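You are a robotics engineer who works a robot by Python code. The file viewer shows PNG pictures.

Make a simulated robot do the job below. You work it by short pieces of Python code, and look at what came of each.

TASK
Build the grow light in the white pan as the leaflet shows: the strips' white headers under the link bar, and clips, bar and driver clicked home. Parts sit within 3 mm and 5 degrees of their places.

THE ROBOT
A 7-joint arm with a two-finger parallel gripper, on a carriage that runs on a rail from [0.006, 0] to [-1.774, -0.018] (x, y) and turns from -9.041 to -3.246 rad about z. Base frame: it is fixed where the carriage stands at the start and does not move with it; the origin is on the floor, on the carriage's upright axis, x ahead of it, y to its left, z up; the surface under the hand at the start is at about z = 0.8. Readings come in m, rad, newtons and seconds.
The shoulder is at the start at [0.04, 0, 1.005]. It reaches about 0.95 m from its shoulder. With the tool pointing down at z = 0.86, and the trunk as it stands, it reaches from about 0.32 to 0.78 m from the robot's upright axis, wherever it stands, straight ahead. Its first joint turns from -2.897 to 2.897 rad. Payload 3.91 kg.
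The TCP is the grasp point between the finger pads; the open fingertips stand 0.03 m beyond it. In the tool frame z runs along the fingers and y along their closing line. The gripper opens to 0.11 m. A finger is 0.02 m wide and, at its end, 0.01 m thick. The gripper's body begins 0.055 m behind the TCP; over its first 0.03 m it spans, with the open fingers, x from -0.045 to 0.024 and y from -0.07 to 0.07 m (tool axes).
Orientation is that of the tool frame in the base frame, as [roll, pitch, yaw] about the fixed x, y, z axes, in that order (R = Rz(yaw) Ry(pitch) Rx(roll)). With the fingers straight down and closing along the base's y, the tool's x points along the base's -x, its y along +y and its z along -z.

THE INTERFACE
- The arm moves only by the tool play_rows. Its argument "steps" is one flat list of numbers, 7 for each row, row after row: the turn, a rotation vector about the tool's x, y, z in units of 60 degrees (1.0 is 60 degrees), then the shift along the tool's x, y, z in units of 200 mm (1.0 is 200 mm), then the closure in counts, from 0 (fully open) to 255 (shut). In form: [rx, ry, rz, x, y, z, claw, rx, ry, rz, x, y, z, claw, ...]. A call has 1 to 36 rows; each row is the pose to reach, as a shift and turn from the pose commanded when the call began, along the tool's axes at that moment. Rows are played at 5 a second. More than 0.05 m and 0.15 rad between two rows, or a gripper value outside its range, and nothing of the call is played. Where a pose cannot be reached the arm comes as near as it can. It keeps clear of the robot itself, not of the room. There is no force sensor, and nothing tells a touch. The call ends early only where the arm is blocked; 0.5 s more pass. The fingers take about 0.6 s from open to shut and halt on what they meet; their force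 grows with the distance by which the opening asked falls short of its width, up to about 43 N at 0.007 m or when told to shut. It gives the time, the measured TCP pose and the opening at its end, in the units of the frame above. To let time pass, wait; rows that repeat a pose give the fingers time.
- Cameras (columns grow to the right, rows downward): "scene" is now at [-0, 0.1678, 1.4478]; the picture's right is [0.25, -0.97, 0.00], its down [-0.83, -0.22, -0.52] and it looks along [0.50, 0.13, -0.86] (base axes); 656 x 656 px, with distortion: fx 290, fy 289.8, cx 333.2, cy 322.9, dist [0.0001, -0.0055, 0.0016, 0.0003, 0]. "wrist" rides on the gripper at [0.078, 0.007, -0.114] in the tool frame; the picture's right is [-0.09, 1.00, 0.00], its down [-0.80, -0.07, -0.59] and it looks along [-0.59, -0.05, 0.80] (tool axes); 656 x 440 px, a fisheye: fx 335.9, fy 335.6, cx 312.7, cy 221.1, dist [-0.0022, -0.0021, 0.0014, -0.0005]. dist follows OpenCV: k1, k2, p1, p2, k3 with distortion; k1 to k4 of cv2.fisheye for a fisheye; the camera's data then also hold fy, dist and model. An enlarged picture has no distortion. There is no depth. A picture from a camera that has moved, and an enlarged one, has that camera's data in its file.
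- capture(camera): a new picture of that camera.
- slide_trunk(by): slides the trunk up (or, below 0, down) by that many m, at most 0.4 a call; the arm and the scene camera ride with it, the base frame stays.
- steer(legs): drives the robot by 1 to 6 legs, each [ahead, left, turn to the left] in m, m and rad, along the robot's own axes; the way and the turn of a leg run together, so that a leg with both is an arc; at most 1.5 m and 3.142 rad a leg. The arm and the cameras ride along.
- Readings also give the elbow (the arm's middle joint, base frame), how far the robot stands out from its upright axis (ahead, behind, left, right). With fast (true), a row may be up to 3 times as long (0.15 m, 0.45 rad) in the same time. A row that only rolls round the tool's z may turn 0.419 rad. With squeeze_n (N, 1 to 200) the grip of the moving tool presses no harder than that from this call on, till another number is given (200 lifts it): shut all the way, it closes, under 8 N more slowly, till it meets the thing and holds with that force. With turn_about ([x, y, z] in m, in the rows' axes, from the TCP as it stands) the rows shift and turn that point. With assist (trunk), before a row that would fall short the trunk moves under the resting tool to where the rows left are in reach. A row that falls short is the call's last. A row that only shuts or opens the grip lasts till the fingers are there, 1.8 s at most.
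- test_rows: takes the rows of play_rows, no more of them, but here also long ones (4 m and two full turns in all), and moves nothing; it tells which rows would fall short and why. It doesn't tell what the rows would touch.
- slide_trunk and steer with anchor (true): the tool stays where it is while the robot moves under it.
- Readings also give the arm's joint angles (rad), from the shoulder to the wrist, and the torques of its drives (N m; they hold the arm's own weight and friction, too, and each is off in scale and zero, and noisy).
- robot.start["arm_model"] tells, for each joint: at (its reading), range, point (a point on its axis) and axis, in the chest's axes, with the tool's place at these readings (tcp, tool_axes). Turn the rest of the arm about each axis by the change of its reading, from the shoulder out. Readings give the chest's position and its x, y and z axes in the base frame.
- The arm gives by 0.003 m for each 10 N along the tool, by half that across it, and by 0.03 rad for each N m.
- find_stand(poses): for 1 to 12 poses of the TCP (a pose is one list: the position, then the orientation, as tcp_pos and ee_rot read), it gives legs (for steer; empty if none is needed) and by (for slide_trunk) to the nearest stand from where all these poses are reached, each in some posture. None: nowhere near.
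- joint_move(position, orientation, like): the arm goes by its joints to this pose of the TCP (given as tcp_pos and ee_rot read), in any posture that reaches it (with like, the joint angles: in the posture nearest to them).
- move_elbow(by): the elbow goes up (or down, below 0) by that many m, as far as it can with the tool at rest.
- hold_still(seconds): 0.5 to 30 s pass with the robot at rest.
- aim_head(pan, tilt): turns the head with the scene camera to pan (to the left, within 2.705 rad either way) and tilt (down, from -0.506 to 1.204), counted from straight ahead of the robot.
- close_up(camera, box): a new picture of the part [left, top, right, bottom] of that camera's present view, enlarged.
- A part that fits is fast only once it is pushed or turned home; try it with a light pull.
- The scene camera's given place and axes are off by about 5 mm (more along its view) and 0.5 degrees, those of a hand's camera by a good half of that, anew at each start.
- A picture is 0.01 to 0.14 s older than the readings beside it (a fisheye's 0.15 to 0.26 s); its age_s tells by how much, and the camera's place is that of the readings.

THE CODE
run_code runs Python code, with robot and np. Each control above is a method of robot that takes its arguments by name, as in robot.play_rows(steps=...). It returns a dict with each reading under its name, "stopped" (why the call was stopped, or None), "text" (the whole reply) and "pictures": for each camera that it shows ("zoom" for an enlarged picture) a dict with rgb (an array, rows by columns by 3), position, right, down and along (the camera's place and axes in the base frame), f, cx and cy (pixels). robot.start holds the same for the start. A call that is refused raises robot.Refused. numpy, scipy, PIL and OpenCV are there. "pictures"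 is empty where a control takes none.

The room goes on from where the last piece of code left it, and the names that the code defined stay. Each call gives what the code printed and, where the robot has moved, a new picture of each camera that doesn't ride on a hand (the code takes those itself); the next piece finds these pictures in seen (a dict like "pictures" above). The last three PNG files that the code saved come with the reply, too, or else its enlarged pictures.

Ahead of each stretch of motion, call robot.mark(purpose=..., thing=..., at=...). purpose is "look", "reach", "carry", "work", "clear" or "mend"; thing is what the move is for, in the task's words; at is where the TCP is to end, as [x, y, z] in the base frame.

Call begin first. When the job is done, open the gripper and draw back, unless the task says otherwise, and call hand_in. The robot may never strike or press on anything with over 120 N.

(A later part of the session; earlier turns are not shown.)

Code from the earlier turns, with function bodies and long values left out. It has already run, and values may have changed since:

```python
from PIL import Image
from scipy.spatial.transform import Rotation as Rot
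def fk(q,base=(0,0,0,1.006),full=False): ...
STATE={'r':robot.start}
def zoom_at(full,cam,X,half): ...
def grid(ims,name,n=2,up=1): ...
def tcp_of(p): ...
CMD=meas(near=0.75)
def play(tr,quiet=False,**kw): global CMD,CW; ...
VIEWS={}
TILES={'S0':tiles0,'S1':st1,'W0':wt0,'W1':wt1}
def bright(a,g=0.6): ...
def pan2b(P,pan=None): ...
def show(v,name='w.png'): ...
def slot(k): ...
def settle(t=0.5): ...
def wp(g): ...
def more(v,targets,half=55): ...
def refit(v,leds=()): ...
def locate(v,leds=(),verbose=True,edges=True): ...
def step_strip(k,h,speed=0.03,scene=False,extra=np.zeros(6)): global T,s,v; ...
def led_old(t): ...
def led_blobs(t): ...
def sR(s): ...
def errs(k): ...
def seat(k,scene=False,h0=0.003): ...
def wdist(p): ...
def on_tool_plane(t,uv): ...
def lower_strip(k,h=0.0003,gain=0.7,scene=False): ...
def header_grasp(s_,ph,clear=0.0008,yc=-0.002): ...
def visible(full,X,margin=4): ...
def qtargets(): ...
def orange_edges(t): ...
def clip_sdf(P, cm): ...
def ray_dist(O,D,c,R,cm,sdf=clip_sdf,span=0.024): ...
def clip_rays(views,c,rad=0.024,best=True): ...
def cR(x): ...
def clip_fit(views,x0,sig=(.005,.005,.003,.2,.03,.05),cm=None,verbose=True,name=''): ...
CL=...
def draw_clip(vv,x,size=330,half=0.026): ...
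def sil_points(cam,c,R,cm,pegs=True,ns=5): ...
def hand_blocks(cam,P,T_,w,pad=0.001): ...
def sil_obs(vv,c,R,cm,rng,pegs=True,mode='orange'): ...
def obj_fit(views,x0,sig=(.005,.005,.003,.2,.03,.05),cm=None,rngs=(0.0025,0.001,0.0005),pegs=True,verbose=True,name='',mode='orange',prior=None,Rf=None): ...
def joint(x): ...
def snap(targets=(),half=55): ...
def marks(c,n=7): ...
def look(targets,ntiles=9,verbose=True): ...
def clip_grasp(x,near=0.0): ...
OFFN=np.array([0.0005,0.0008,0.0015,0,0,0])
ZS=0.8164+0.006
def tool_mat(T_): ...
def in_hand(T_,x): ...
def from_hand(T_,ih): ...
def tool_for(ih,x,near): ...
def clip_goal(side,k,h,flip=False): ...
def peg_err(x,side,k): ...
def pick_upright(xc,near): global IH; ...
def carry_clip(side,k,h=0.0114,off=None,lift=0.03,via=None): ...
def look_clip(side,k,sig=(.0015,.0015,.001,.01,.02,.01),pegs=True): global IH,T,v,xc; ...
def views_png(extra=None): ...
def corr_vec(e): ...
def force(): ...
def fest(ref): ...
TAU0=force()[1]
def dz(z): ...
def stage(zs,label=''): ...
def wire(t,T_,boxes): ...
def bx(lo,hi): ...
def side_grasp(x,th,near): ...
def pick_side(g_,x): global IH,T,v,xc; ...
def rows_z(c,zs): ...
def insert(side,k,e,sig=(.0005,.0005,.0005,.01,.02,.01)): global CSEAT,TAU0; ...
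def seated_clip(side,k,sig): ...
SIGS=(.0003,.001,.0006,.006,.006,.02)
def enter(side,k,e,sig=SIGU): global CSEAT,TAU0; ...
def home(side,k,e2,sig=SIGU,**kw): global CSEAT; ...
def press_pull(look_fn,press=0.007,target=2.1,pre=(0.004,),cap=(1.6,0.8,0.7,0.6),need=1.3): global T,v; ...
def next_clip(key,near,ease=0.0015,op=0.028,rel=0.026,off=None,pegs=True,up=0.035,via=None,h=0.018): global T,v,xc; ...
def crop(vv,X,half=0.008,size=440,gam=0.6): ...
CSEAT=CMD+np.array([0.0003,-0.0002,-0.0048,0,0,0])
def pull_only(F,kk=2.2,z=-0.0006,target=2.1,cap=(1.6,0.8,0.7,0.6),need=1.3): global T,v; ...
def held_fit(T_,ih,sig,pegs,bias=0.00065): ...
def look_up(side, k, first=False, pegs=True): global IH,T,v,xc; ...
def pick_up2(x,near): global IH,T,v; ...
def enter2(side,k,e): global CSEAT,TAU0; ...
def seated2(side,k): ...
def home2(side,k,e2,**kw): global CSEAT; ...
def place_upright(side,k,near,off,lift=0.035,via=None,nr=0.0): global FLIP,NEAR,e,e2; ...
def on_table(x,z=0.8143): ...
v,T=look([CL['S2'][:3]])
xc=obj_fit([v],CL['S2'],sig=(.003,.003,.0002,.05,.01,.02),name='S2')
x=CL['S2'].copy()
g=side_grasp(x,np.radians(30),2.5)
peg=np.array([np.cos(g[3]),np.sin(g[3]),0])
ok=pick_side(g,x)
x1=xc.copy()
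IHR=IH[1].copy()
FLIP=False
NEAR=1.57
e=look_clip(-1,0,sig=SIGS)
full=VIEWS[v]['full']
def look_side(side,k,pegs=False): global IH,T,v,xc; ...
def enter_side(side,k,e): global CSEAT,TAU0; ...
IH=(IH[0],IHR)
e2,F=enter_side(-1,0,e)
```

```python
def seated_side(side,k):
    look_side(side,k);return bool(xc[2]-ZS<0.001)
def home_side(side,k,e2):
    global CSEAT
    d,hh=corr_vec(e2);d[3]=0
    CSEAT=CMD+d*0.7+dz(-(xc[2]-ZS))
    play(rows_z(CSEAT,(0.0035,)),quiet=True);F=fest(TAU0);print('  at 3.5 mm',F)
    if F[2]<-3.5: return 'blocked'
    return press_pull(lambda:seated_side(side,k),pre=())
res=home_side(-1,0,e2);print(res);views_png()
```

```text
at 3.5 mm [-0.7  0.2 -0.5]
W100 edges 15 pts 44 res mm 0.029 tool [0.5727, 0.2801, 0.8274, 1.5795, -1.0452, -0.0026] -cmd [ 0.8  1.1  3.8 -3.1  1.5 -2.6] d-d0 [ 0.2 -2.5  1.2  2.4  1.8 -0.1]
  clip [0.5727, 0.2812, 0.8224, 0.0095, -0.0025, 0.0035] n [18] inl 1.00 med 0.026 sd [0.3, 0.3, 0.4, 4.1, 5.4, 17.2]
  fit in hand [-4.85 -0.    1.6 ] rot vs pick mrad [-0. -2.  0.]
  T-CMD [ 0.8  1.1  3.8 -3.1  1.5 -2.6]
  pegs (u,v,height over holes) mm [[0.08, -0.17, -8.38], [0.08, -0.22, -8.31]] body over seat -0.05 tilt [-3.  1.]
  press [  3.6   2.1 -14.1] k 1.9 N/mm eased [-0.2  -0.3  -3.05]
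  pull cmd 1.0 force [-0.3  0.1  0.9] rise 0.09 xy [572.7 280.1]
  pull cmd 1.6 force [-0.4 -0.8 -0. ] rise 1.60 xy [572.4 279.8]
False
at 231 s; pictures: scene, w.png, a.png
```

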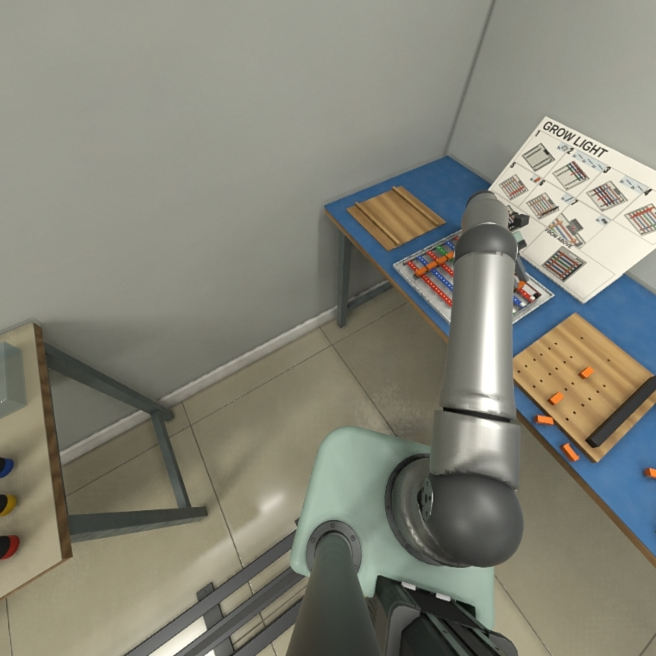

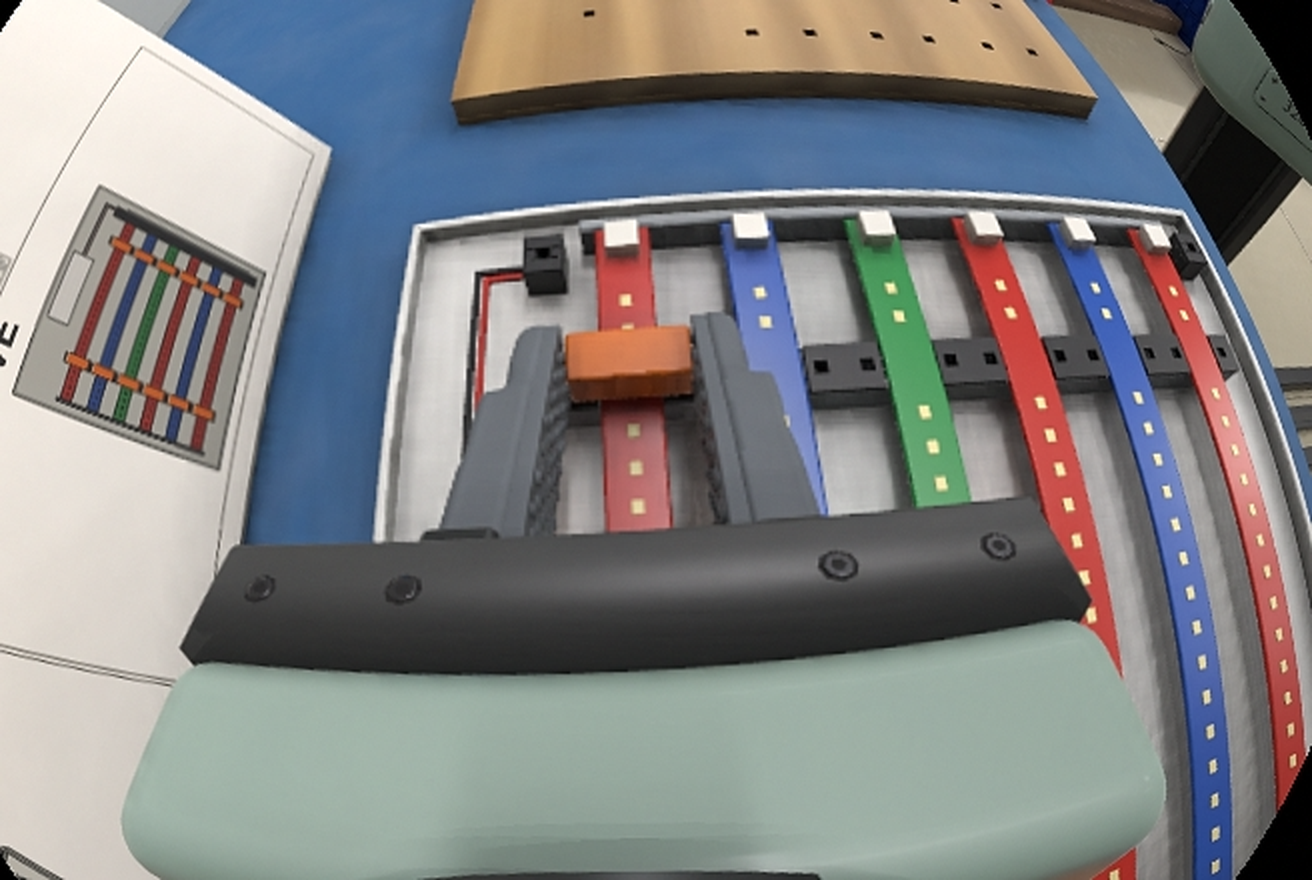

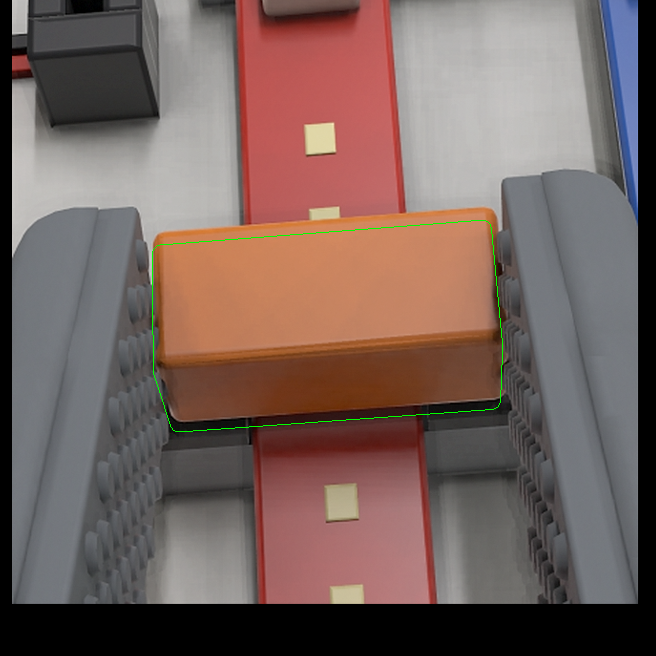

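```python
robot.mark(purpose='work',thing='clip',at=list(tcp_of(CSEAT)))
play(rows_z(CSEAT,(0.007,0.0122)),quiet=True);settle()
e=look_side(-1,0)
e2,F=enter_side(-1,0,e);views_png()
```

```text
W103 edges 17 pts 45 res mm 0.027 tool [0.5725, 0.2798, 0.8393, 1.5803, -1.043, -0.0035] -cmd [ 0.6  0.8  2.9 -2.4  3.7 -3.5] d-d0 [ 1.1 -1.  -0.5  1.6  1.6  0.5]
  clip [0.5725, 0.281, 0.8344, 0.0105, -0.0034, 0.0081] n [18] inl 1.00 med 0.020 sd [0.3, 0.3, 0.4, 4.1, 5.4, 17.5]
  fit in hand [-4.77 -0.    1.44] rot vs pick mrad [-0. -4. -0.]
  T-CMD [ 0.6  0.8  2.9 -2.4  3.7 -3.5]
  pegs (u,v,height over holes) mm [[-0.11, -0.37, 3.59], [-0.11, -0.41, 3.68]] body over seat 11.94 tilt [-4.  4.]
W104 edges 15 pts 44 res mm 0.029 tool [0.5725, 0.2799, 0.8336, 1.58, -1.0426, -0.0037] -cmd [ 0.5  0.4  2.5 -3.7  4.1 -3.7] d-d0 [ 1.  -2.   0.1  1.7  2.1 -1.5]
  clip [0.5725, 0.2811, 0.8287, 0.0099, -0.0037, 0.0075] n [18] inl 1.00 med 0.010 sd [0.3, 0.3, 0.4, 4.0, 5.4, 17.2]
  fit in hand [-4.76 -0.    1.39] rot vs pick mrad [-0. -3.  0.]
  T-CMD [ 0.5  0.4  2.5 -3.7  4.1 -3.7]
  pegs (u,v,height over holes) mm [[-0.11, -0.29, -2.07], [-0.11, -0.34, -1.98]] body over seat 6.27 tilt [-4.  4.]
  force [0.2  0.3  0.25]
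at 234 s; pictures: scene, w.png, a.png
```

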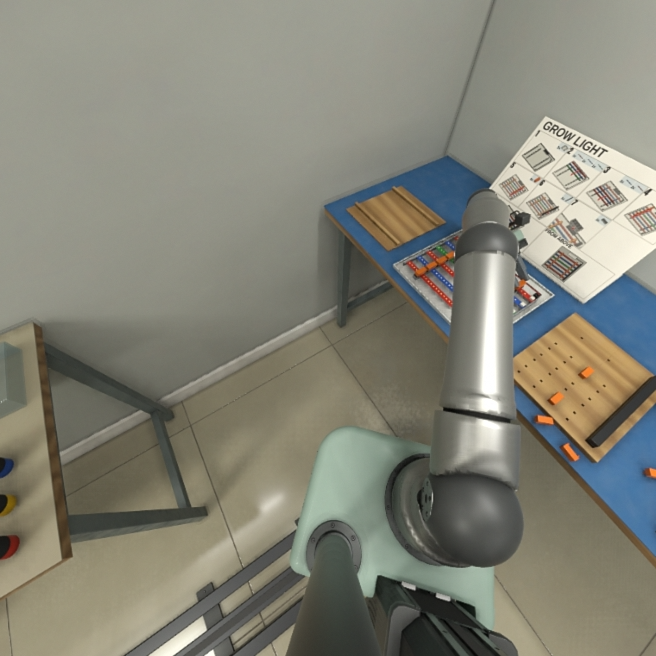

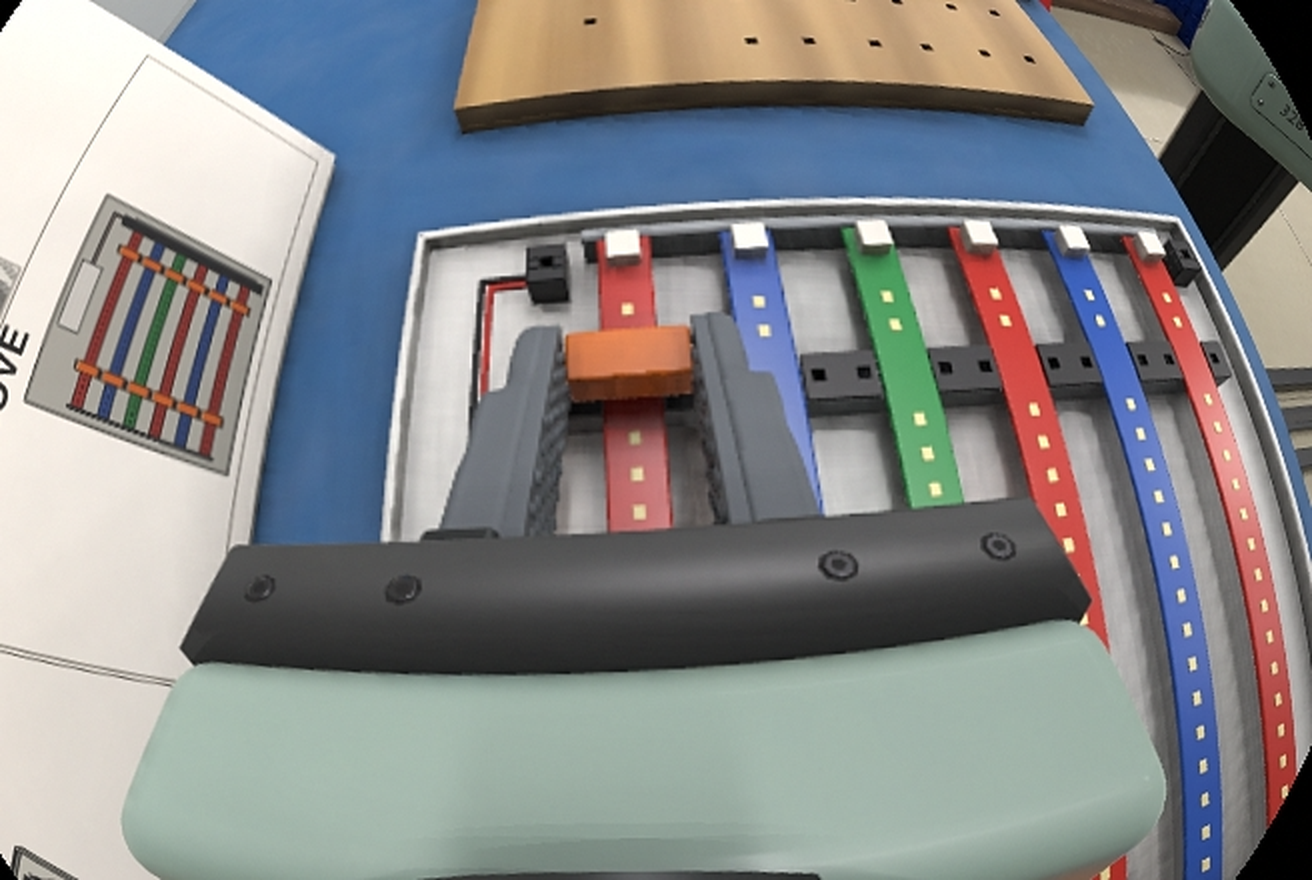

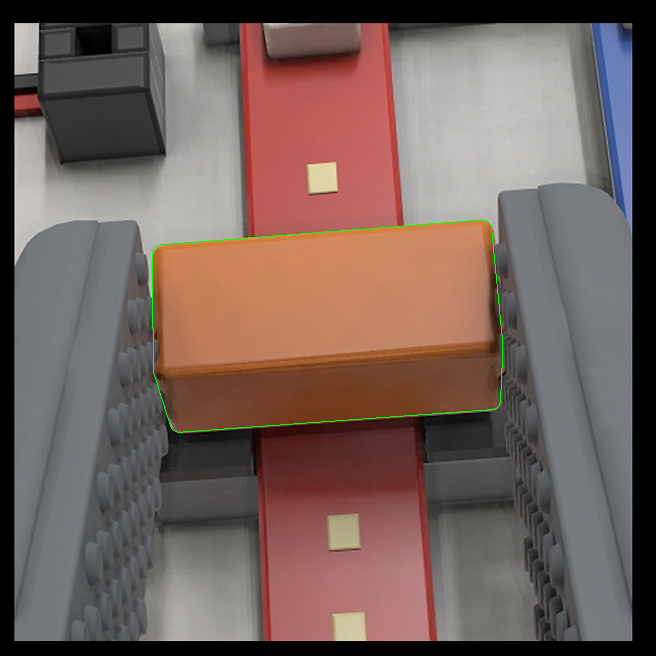

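```python
z=robot.close_up(camera='scene',box=[465,195,565,305])['pictures']['zoom'];Image.fromarray(bright(z['rgb'],0.8)).save('a.png')
print(STATE['r']['joint angles'],STATE['r'].get('elbow'))
q=np.array(STATE['r']['joint angles']);P,R,pts,axs=fk(q,(0,0,0.7608,1.0045),True);print(P.round(3),pts.round(3))
```

```text
[-0.065, 1.271, -0.328, 0.817, -0.494, 1.744, -0.878] [0.2928, 0.2922, 1.0824]
[0.571 0.306 0.847] [[0.029 0.028 0.844]
 [0.029 0.028 1.004]
 [0.103 0.108 1.038]
 [0.291 0.294 1.083]
 [0.385 0.368 1.061]
 [0.57  0.483 0.949]
 [0.57  0.423 0.914]]
at 234 s; pictures: a.png
```

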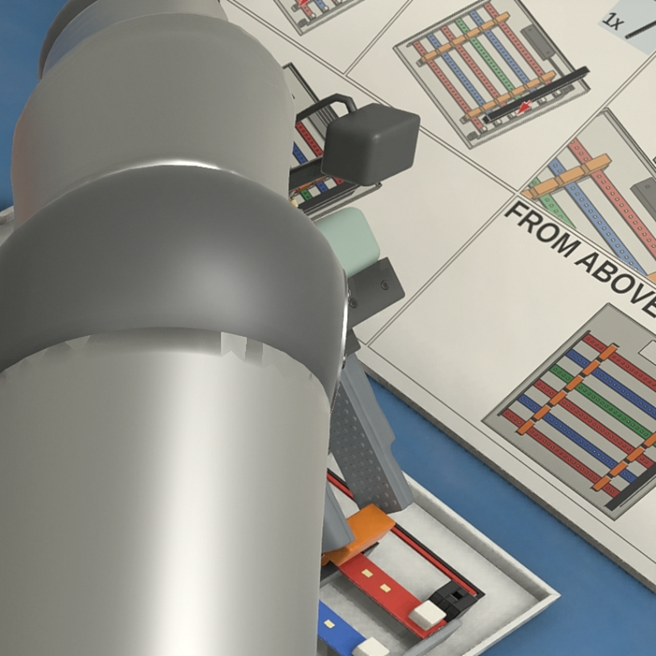

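```python
d,hh=corr_vec(e2);d[3]=0
CSEAT=CMD+d*0.7+dz(-(xc[2]-ZS))
res=press_pull(lambda:seated_side(-1,0),press=0.0095,pre=(0.003,),cap=(1.4,0.45,0.45,0.45),need=1.2);print(res,'T-CMD',((T-CMD)*1000).round(1));views_png()
```

```text
W105 edges 15 pts 42 res mm 0.034 tool [0.5728, 0.2802, 0.8275, 1.5821, -1.0467, -0.0019] -cmd [ 0.7  0.5  3.3 -1.6  0.  -1.9] d-d0 [ 0.9 -2.5  0.7  2.2  0.8 -2.9]
  clip [0.5728, 0.2813, 0.8225, 0.0115, -0.0021, -0.0013] n [18] inl 1.00 med 0.024 sd [0.3, 0.3, 0.4, 4.1, 5.4, 17.2]
  fit in hand [-4.82 -0.    1.53] rot vs pick mrad [-1.  1.  1.]
  T-CMD [ 0.7  0.5  3.3 -1.6  0.  -1.9]
  pegs (u,v,height over holes) mm [[0.11, -0.09, -8.18], [0.11, -0.08, -8.13]] body over seat 0.14 tilt [-2.  0.]
  press [  2.2   0.5 -20.7] k 2.1 N/mm eased [ 2.   1.8 -3.1]
  pull cmd 0.8 force [ 1.   1.6 -0. ] rise 1.12 xy [573.1 280.5]
False T-CMD [ 1.1  0.8  3.   1.1  2.1 -2. ]
at 237 s; pictures: scene, w.png, a.png
```

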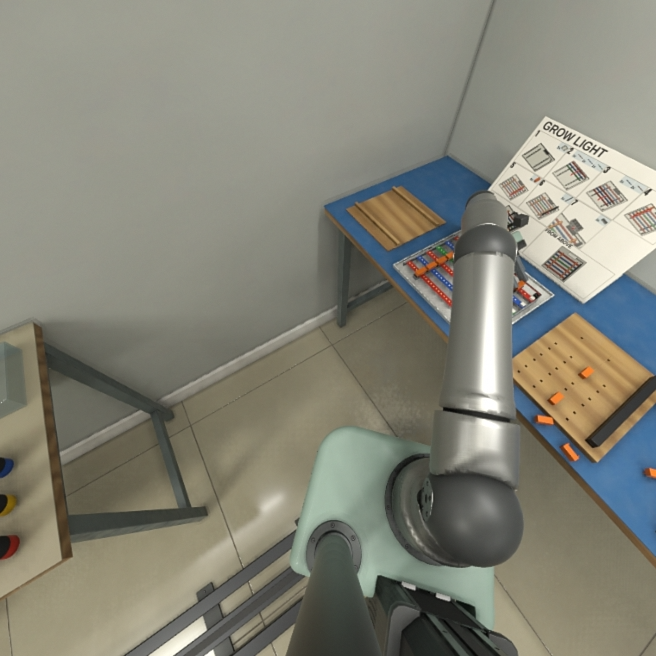

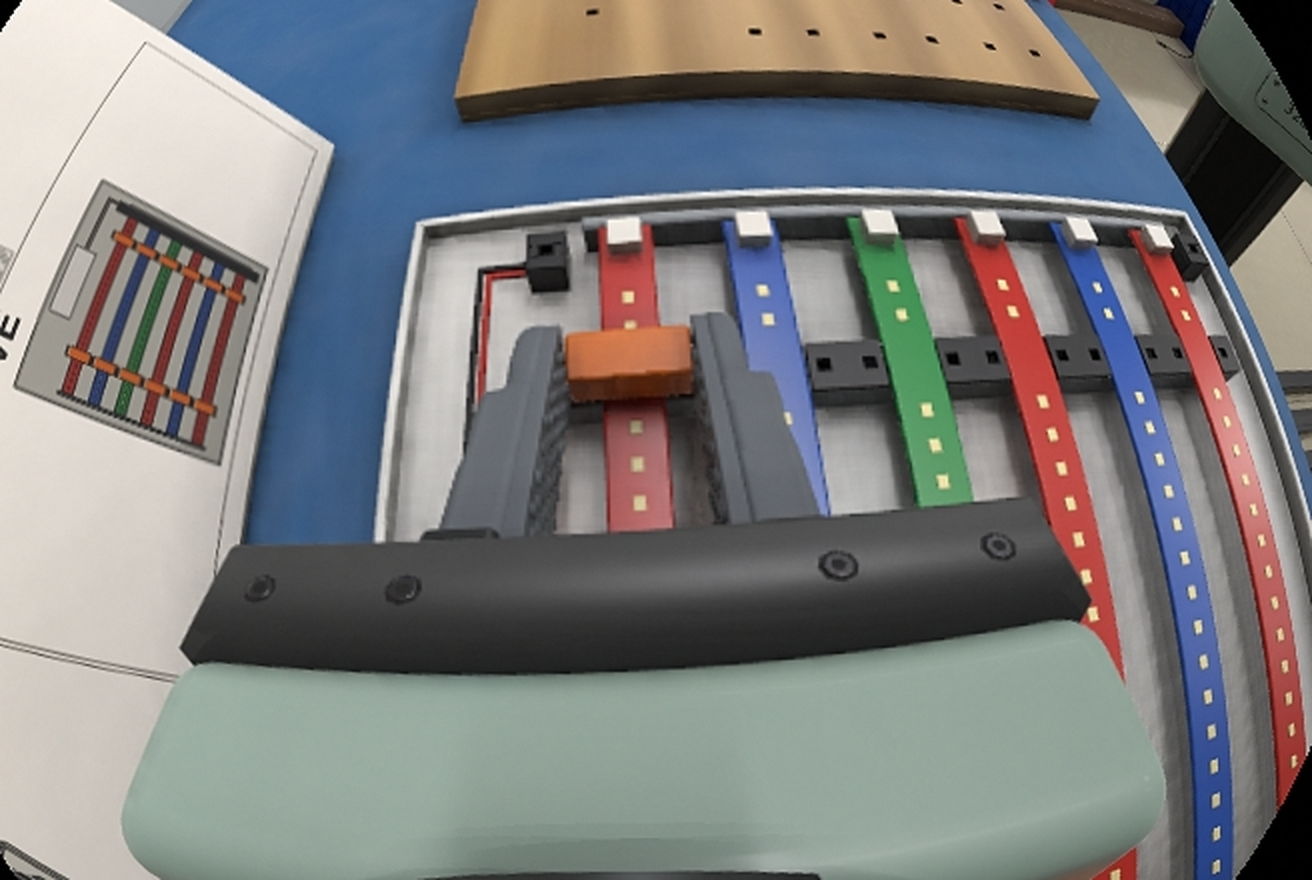

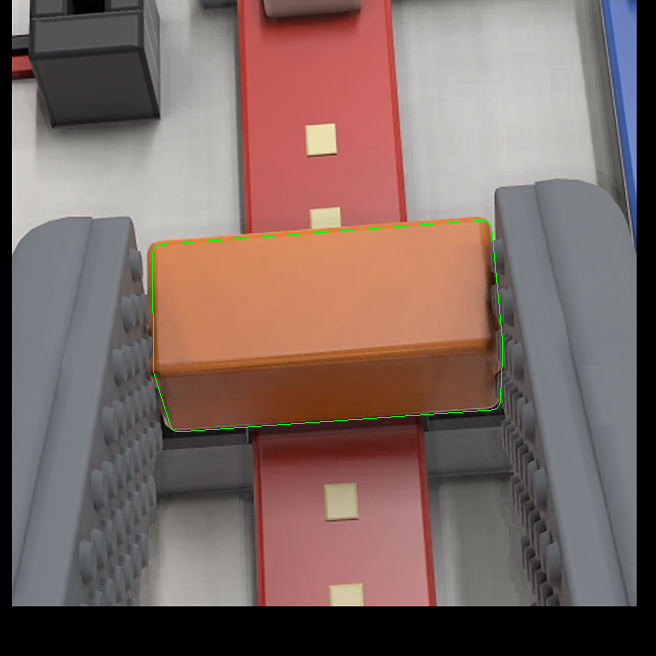

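```python
robot.mark(purpose='work',thing='clip',at=list(tcp_of(CSEAT)))
play(rows_z(CSEAT,(0.008,0.018,0.024,0.018,0.012)),quiet=True);settle()
e=look_side(-1,0)
e2,F=enter_side(-1,0,e);views_png()
```

```text
W107 edges 17 pts 45 res mm 0.029 tool [0.5732, 0.2813, 0.8396, 1.5856, -1.0433, -0.0025] -cmd [ 1.1  1.6  2.8  1.9  3.4 -2.5] d-d0 [ 1.6 -2.1  1.1  3.7  1.7 -0.2]
  clip [0.5732, 0.2824, 0.8347, 0.0155, -0.0026, 0.0031] n [18] inl 1.00 med 0.023 sd [0.3, 0.3, 0.4, 4.1, 5.4, 17.3]
  fit in hand [-4.8  -0.    1.51] rot vs pick mrad [-0.  0.  0.]
  T-CMD [ 1.1  1.6  2.8  1.9  3.4 -2.5]
  pegs (u,v,height over holes) mm [[0.57, 1.0, 3.92], [0.57, 1.1, 3.99]] body over seat 12.25 tilt [-3.  3.]
W108 edges 15 pts 43 res mm 0.027 tool [0.5733, 0.2797, 0.8338, 1.5853, -1.0432, -0.0024] -cmd [ 1.8  1.   2.7  4.3  3.6 -2.4] d-d0 [ 0.9 -1.4 -0.7  1.7  1.1 -1.9]
  clip [0.5733, 0.2809, 0.829, 0.0146, -0.0028, 0.007] n [18] inl 1.00 med 0.011 sd [0.3, 0.3, 0.4, 4.0, 5.4, 17.2]
  fit in hand [-4.74 -0.    1.35] rot vs pick mrad [-1. -3.  1.]
  T-CMD [ 1.8  1.   2.7  4.3  3.6 -2.4]
  pegs (u,v,height over holes) mm [[0.62, -0.57, -1.75], [0.62, -0.48, -1.69]] body over seat 6.58 tilt [-2.  4.]
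  force [ 0.45  0.3  -0.5 ]
at 240 s; pictures: scene, w.png, a.png
```

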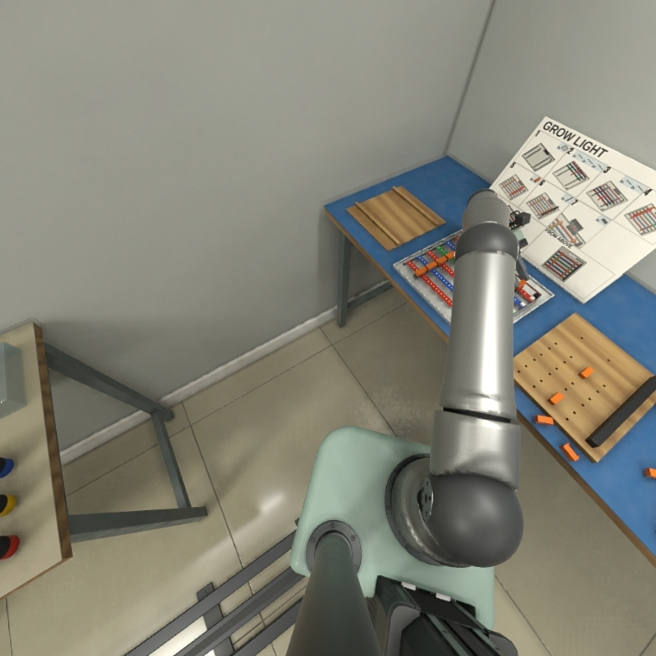

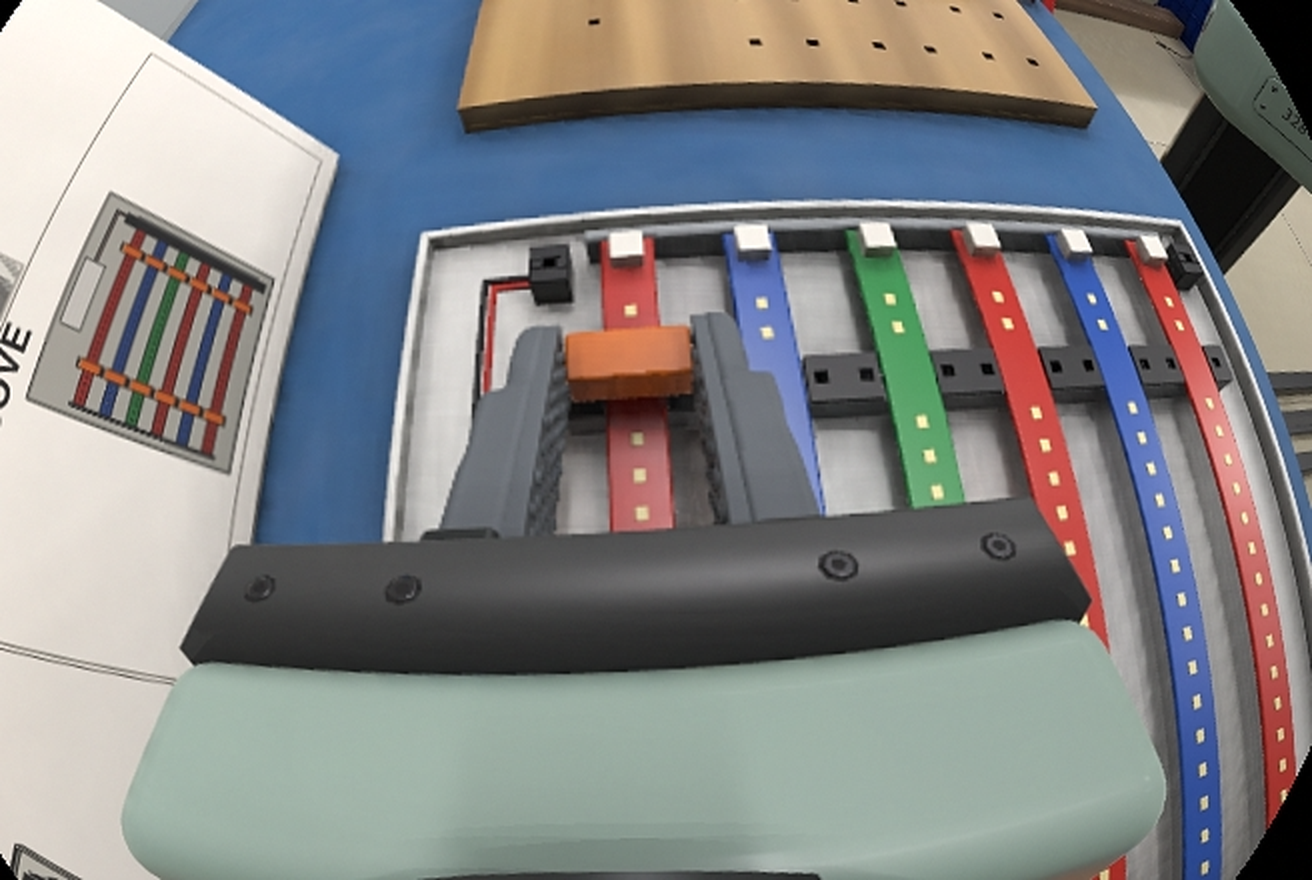

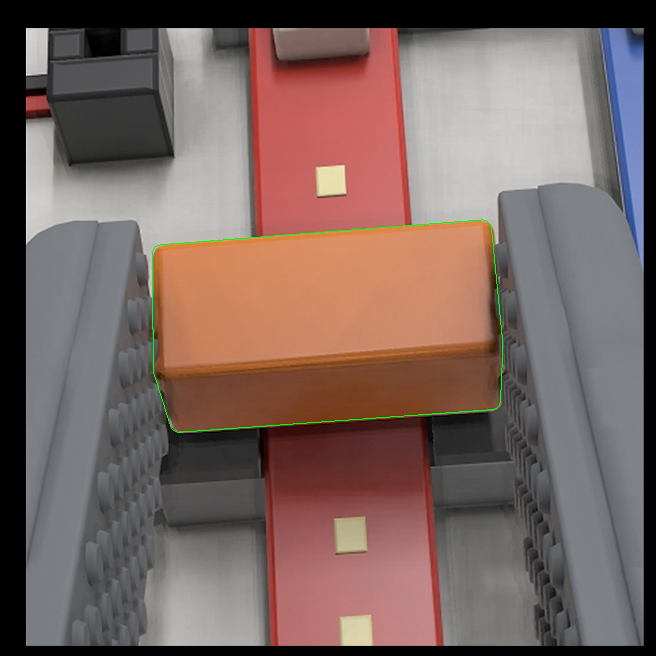

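```python
CSEAT=CMD+dz(-(xc[2]-ZS))+np.array([-0.0001,0.0001,0,0,0,0])
play(rows_z(CSEAT,(0.003,0.0,-0.003,-0.006,-0.0075,-0.0075)),quiet=True);Fp=fest(TAU0);taup=force()[1]-TAU0
print('press',Fp,'dtau',taup.round(2),'model',(force()[0]@Fp).round(2))
play(rows_z(CSEAT,(-0.005,-0.003,-0.0015,-0.001)),quiet=True);F1=fest(TAU0);settle();F=(F1+fest(TAU0))/2
e3=look_side(-1,0);print('eased',F);views_png()
```

```text
press [ -0.5  -1.5 -19.4] dtau [ 0.54 10.75  4.32  4.6   2.89 -2.35  0.11] model [ 0.69 11.01  3.96  4.13  2.96 -2.33 -0.  ]
W109 edges 15 pts 43 res mm 0.026 tool [0.5728, 0.2801, 0.8274, 1.5866, -1.0421, -0.0048] -cmd [ 1.3  1.4  3.9  5.5  4.7 -4.8] d-d0 [-0.1 -1.4  0.1  1.7  1.2 -2.3]
  clip [0.5728, 0.2813, 0.8225, 0.0165, -0.0047, 0.0024] n [18] inl 1.00 med 0.028 sd [0.3, 0.3, 0.4, 4.1, 5.4, 17.2]
  fit in hand [-4.81 -0.    1.52] rot vs pick mrad [-0.  2.  0.]
  T-CMD [ 1.3  1.4  3.9  5.5  4.7 -4.8]
  pegs (u,v,height over holes) mm [[0.13, -0.1, -8.24], [0.13, 0.02, -8.12]] body over seat 0.12 tilt [-5.  5.]
eased [-1.55 -1.45 -2.65]
at 243 s; pictures: scene, w.png, a.png
```

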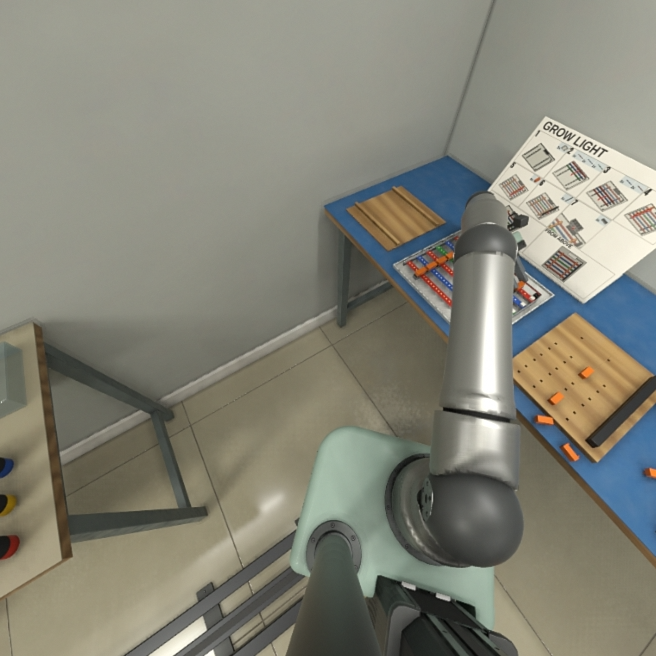

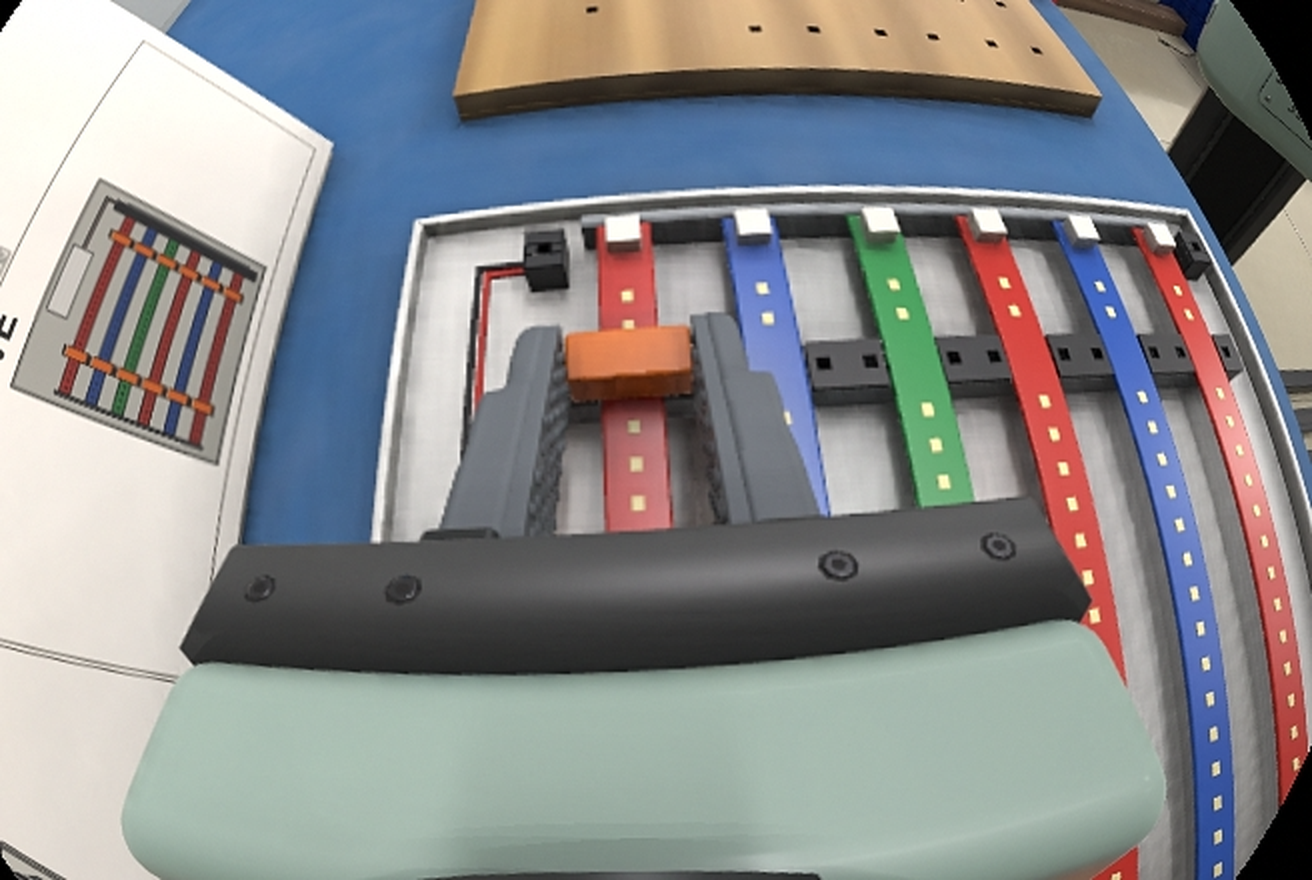

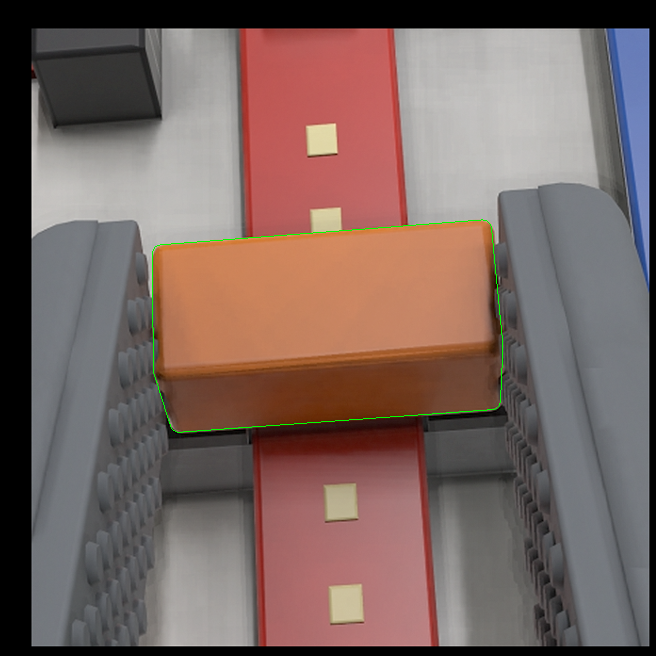

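```python
def pull_fine(z,F,first=0.0007,step=0.00035,need=0.6,n=6):
    global v,T
    z_ref=T[2]
    for it in range(n):
        z+=first if it==0 else (step if F[2]>-1.5 else 1.6*step)
        play(rows_z(CSEAT,(z,)),quiet=True);F1=fest(TAU0);settle();F=(F1+fest(TAU0))/2
        v,T=look([CMD[:3]],ntiles=5,verbose=False);rise=(T[2]-z_ref)*1000
        print('  pull cmd %.2f'%(z*1000),'force',F.round(1),'rise %.2f'%rise,'xy',(T[:2]*1000).round(2),'T-CMD z %.2f'%((T-CMD)[2]*1000))
        if rise>0.45: return False
        if F[2]>need: return True
print(pull_fine(-0.001,F));show(v)
```

```text
pull cmd -0.30 force [-0.2 -0.1 -3.2] rise 0.02 xy [572.76 280.18] T-CMD z 3.18
  pull cmd 0.26 force [-0.2 -0.2 -3.2] rise 0.00 xy [572.79 280.17] T-CMD z 2.61
  pull cmd 0.82 force [-0.7 -0.6 -0.2] rise 1.15 xy [572.48 279.89] T-CMD z 3.20
False
at 246 s; pictures: scene, w.png
```

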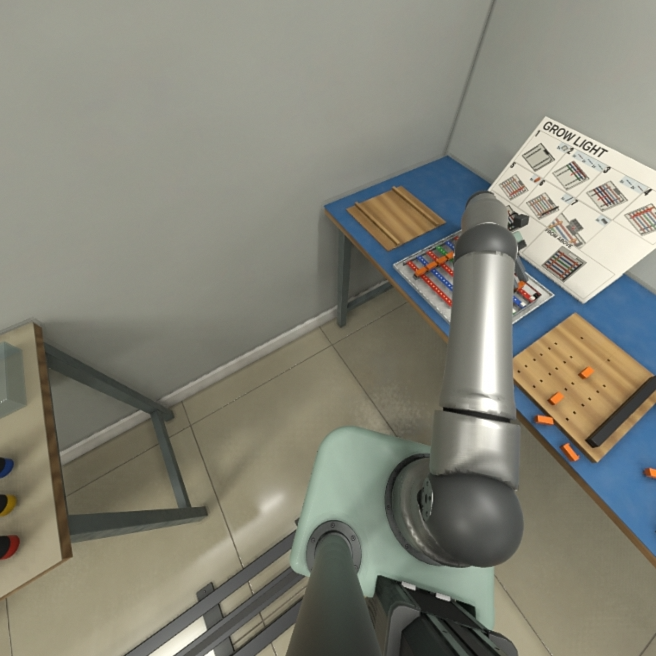

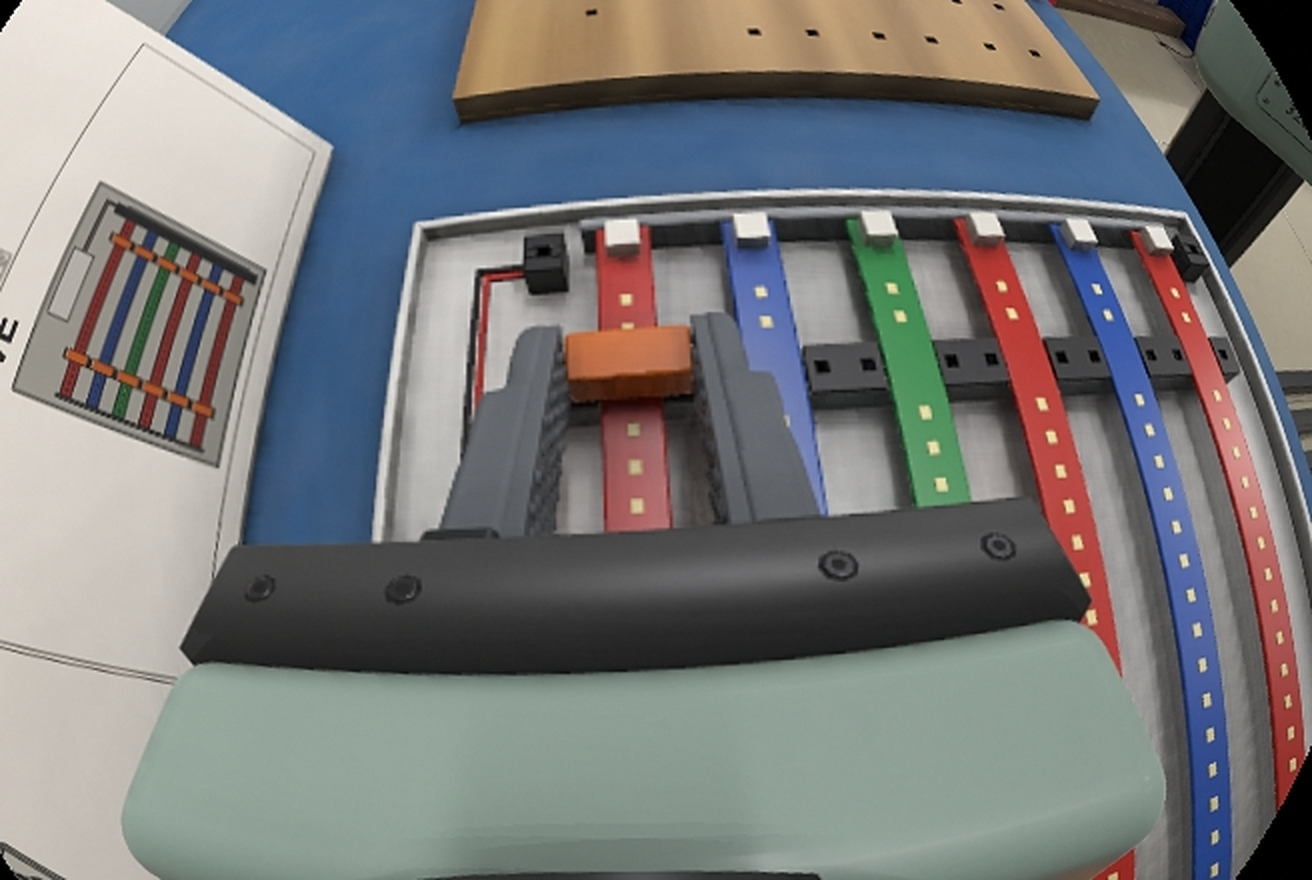

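```python
robot.mark(purpose='work',thing='clip',at=list(tcp_of(CSEAT)))
play(rows_z(CSEAT,(0.007,0.0122)),quiet=True);settle()
e=look_side(-1,0)
e2,F=enter_side(-1,0,e)
if np.abs(e2[:,:2]).max()<0.9 and F[2]>-2.5:
    d,hh=corr_vec(e2);d[3]=0
    CSEAT=CMD+d*0.5;CSEAT[2]=0.82745-0.0029
    play(rows_z(CSEAT,(0.003,0.0,-0.0035,-0.007,-0.007,-0.004,-0.0013,0.0003)),quiet=True);F1=fest(TAU0);settle();F=(F1+fest(TAU0))/2
    e3=look_side(-1,0);print('pull',F)
views_png()
```

```text
W113 edges 17 pts 47 res mm 0.031 tool [0.5719, 0.2802, 0.8398, 1.5856, -1.0432, -0.0023] -cmd [ 0.5  1.5  3.   4.6  3.6 -2.3] d-d0 [ 1.  -0.7  0.6  1.4  1.6 -1.7]
  clip [0.5719, 0.2813, 0.8349, 0.0158, -0.0022, 0.0029] n [18] inl 1.00 med 0.029 sd [0.3, 0.3, 0.4, 4.2, 5.4, 17.3]
  fit in hand [-4.79 -0.    1.52] rot vs pick mrad [-0.  1. -0.]
  T-CMD [ 0.5  1.5  3.   4.6  3.6 -2.3]
  pegs (u,v,height over holes) mm [[-0.77, -0.04, 4.13], [-0.77, 0.06, 4.19]] body over seat 12.46 tilt [-2.  4.]
W114 edges 16 pts 47 res mm 0.030 tool [0.5733, 0.2801, 0.833, 1.5758, -1.0432, -0.0012] -cmd [ 1.1  1.4  2.2 -2.5  3.5 -1.2] d-d0 [ 0.2 -1.   0.3  1.2  1.8 -0.8]
  clip [0.5733, 0.2813, 0.8283, 0.0055, -0.0013, 0.0068] n [18] inl 1.00 med 0.011 sd [0.3, 0.3, 0.4, 4.0, 5.4, 17.2]
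  fit in hand [-4.73 -0.    1.36] rot vs pick mrad [-0. -3.  0.]
  T-CMD [ 1.1  1.4  2.2 -2.5  3.5 -1.2]
  pegs (u,v,height over holes) mm [[0.6, 0.03, -2.52], [0.59, -0.12, -2.49]] body over seat 5.79 tilt [-1.  3.]
  force [ 1.1   0.35 -0.6 ]
W115 edges 16 pts 41 res mm 0.028 tool [0.5728, 0.2801, 0.8274, 1.5764, -1.0426, -0.0033] -cmd [ 0.9  1.4  2.6 -2.   4.1 -3.3] d-d0 [ 0.9 -1.9  0.7  2.6  2.  -1.8]
  clip [0.5728, 0.2813, 0.8225, 0.0064, -0.0032, 0.0028] n [18] inl 1.00 med 0.028 sd [0.3, 0.3, 0.4, 4.1, 5.4, 17.2]
  fit in hand [-4.79 -0.    1.5 ] rot vs pick mrad [-0.  1. -0.]
  T-CMD [ 0.9  1.4  2.6 -2.   4.1 -3.3]
  pegs (u,v,height over holes) mm [[0.13, 0.02, -8.18], [0.13, -0.12, -8.1]] body over seat 0.16 tilt [-3.  4.]
pull [-0.1   0.35 -0.45]
at 251 s; pictures: scene, w.png, a.png
```

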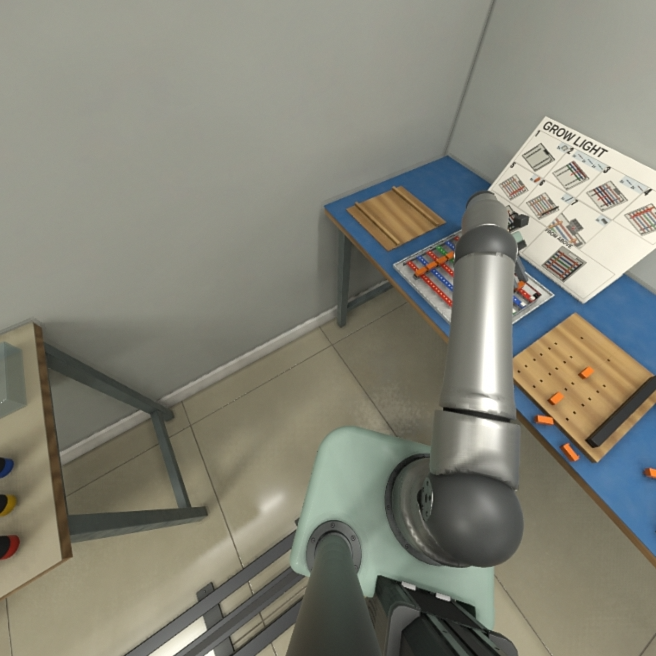

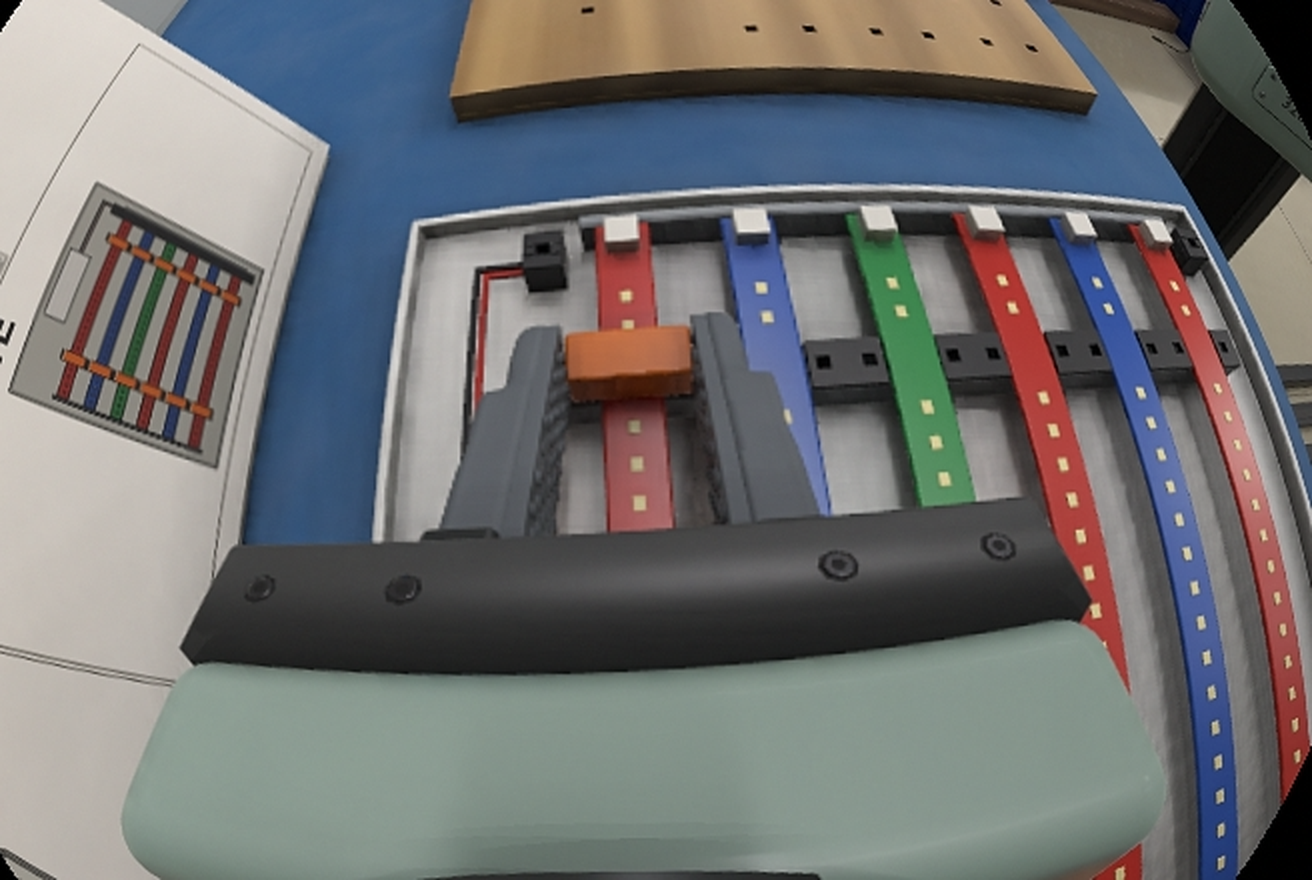

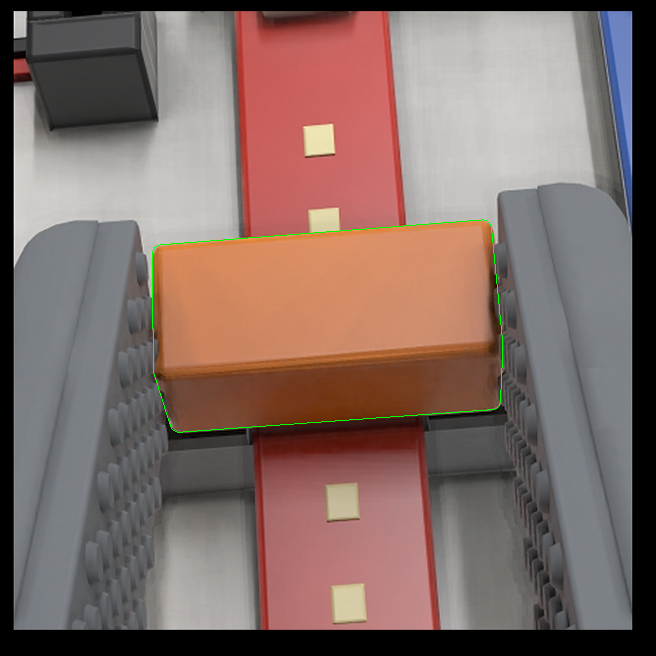

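```python
import types
fs=[(k,f) for k,f in globals().items() if isinstance(f,types.FunctionType) and f.__globals__ is globals()]
print([(k,f.__code__.co_filename) for k,f in fs][-45:])
```

```text
[('obj_fit', 'code75'), ('_snap', 'code37'), ('marks', 'code77'), ('look', 'code77'), ('clip_grasp', 'code77'), ('tool_mat', 'code78'), ('in_hand', 'code78'), ('from_hand', 'code78'), ('tool_for', 'code78'), ('clip_goal', 'code78'), ('peg_err', 'code78'), ('pick_upright', 'code78'), ('carry_clip', 'code78'), ('look_clip', 'code78'), ('views_png', 'code78'), ('corr_vec', 'code79'), ('force', 'code79'), ('fest', 'code79'), ('dz', 'code79'), ('stage', 'code84'), ('wire', 'code89'), ('bx', 'code89'), ('side_grasp', 'code90'), ('pick_side', 'code91'), ('rows_z', 'code93'), ('insert', 'code93'), ('press_pull', 'code103'), ('seated_clip', 'code96'), ('enter', 'code101'), ('home', 'code102'), ('next_clip', 'code103'), ('place_upright', 'code113'), ('pull_only', 'code112'), ('held_fit', 'code113'), ('look_up', 'code113'), ('pick_up2', 'code113'), ('enter2', 'code113'), ('seated2', 'code113'), ('home2', 'code113'), ('on_table', 'code114'), ('look_side', 'code119'), ('enter_side', 'code119'), ('seated_side', 'code120'), ('home_side', 'code120'), ('pull_fine', 'code126')]
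at 251 s; pictures: none, as the robot has not moved
```

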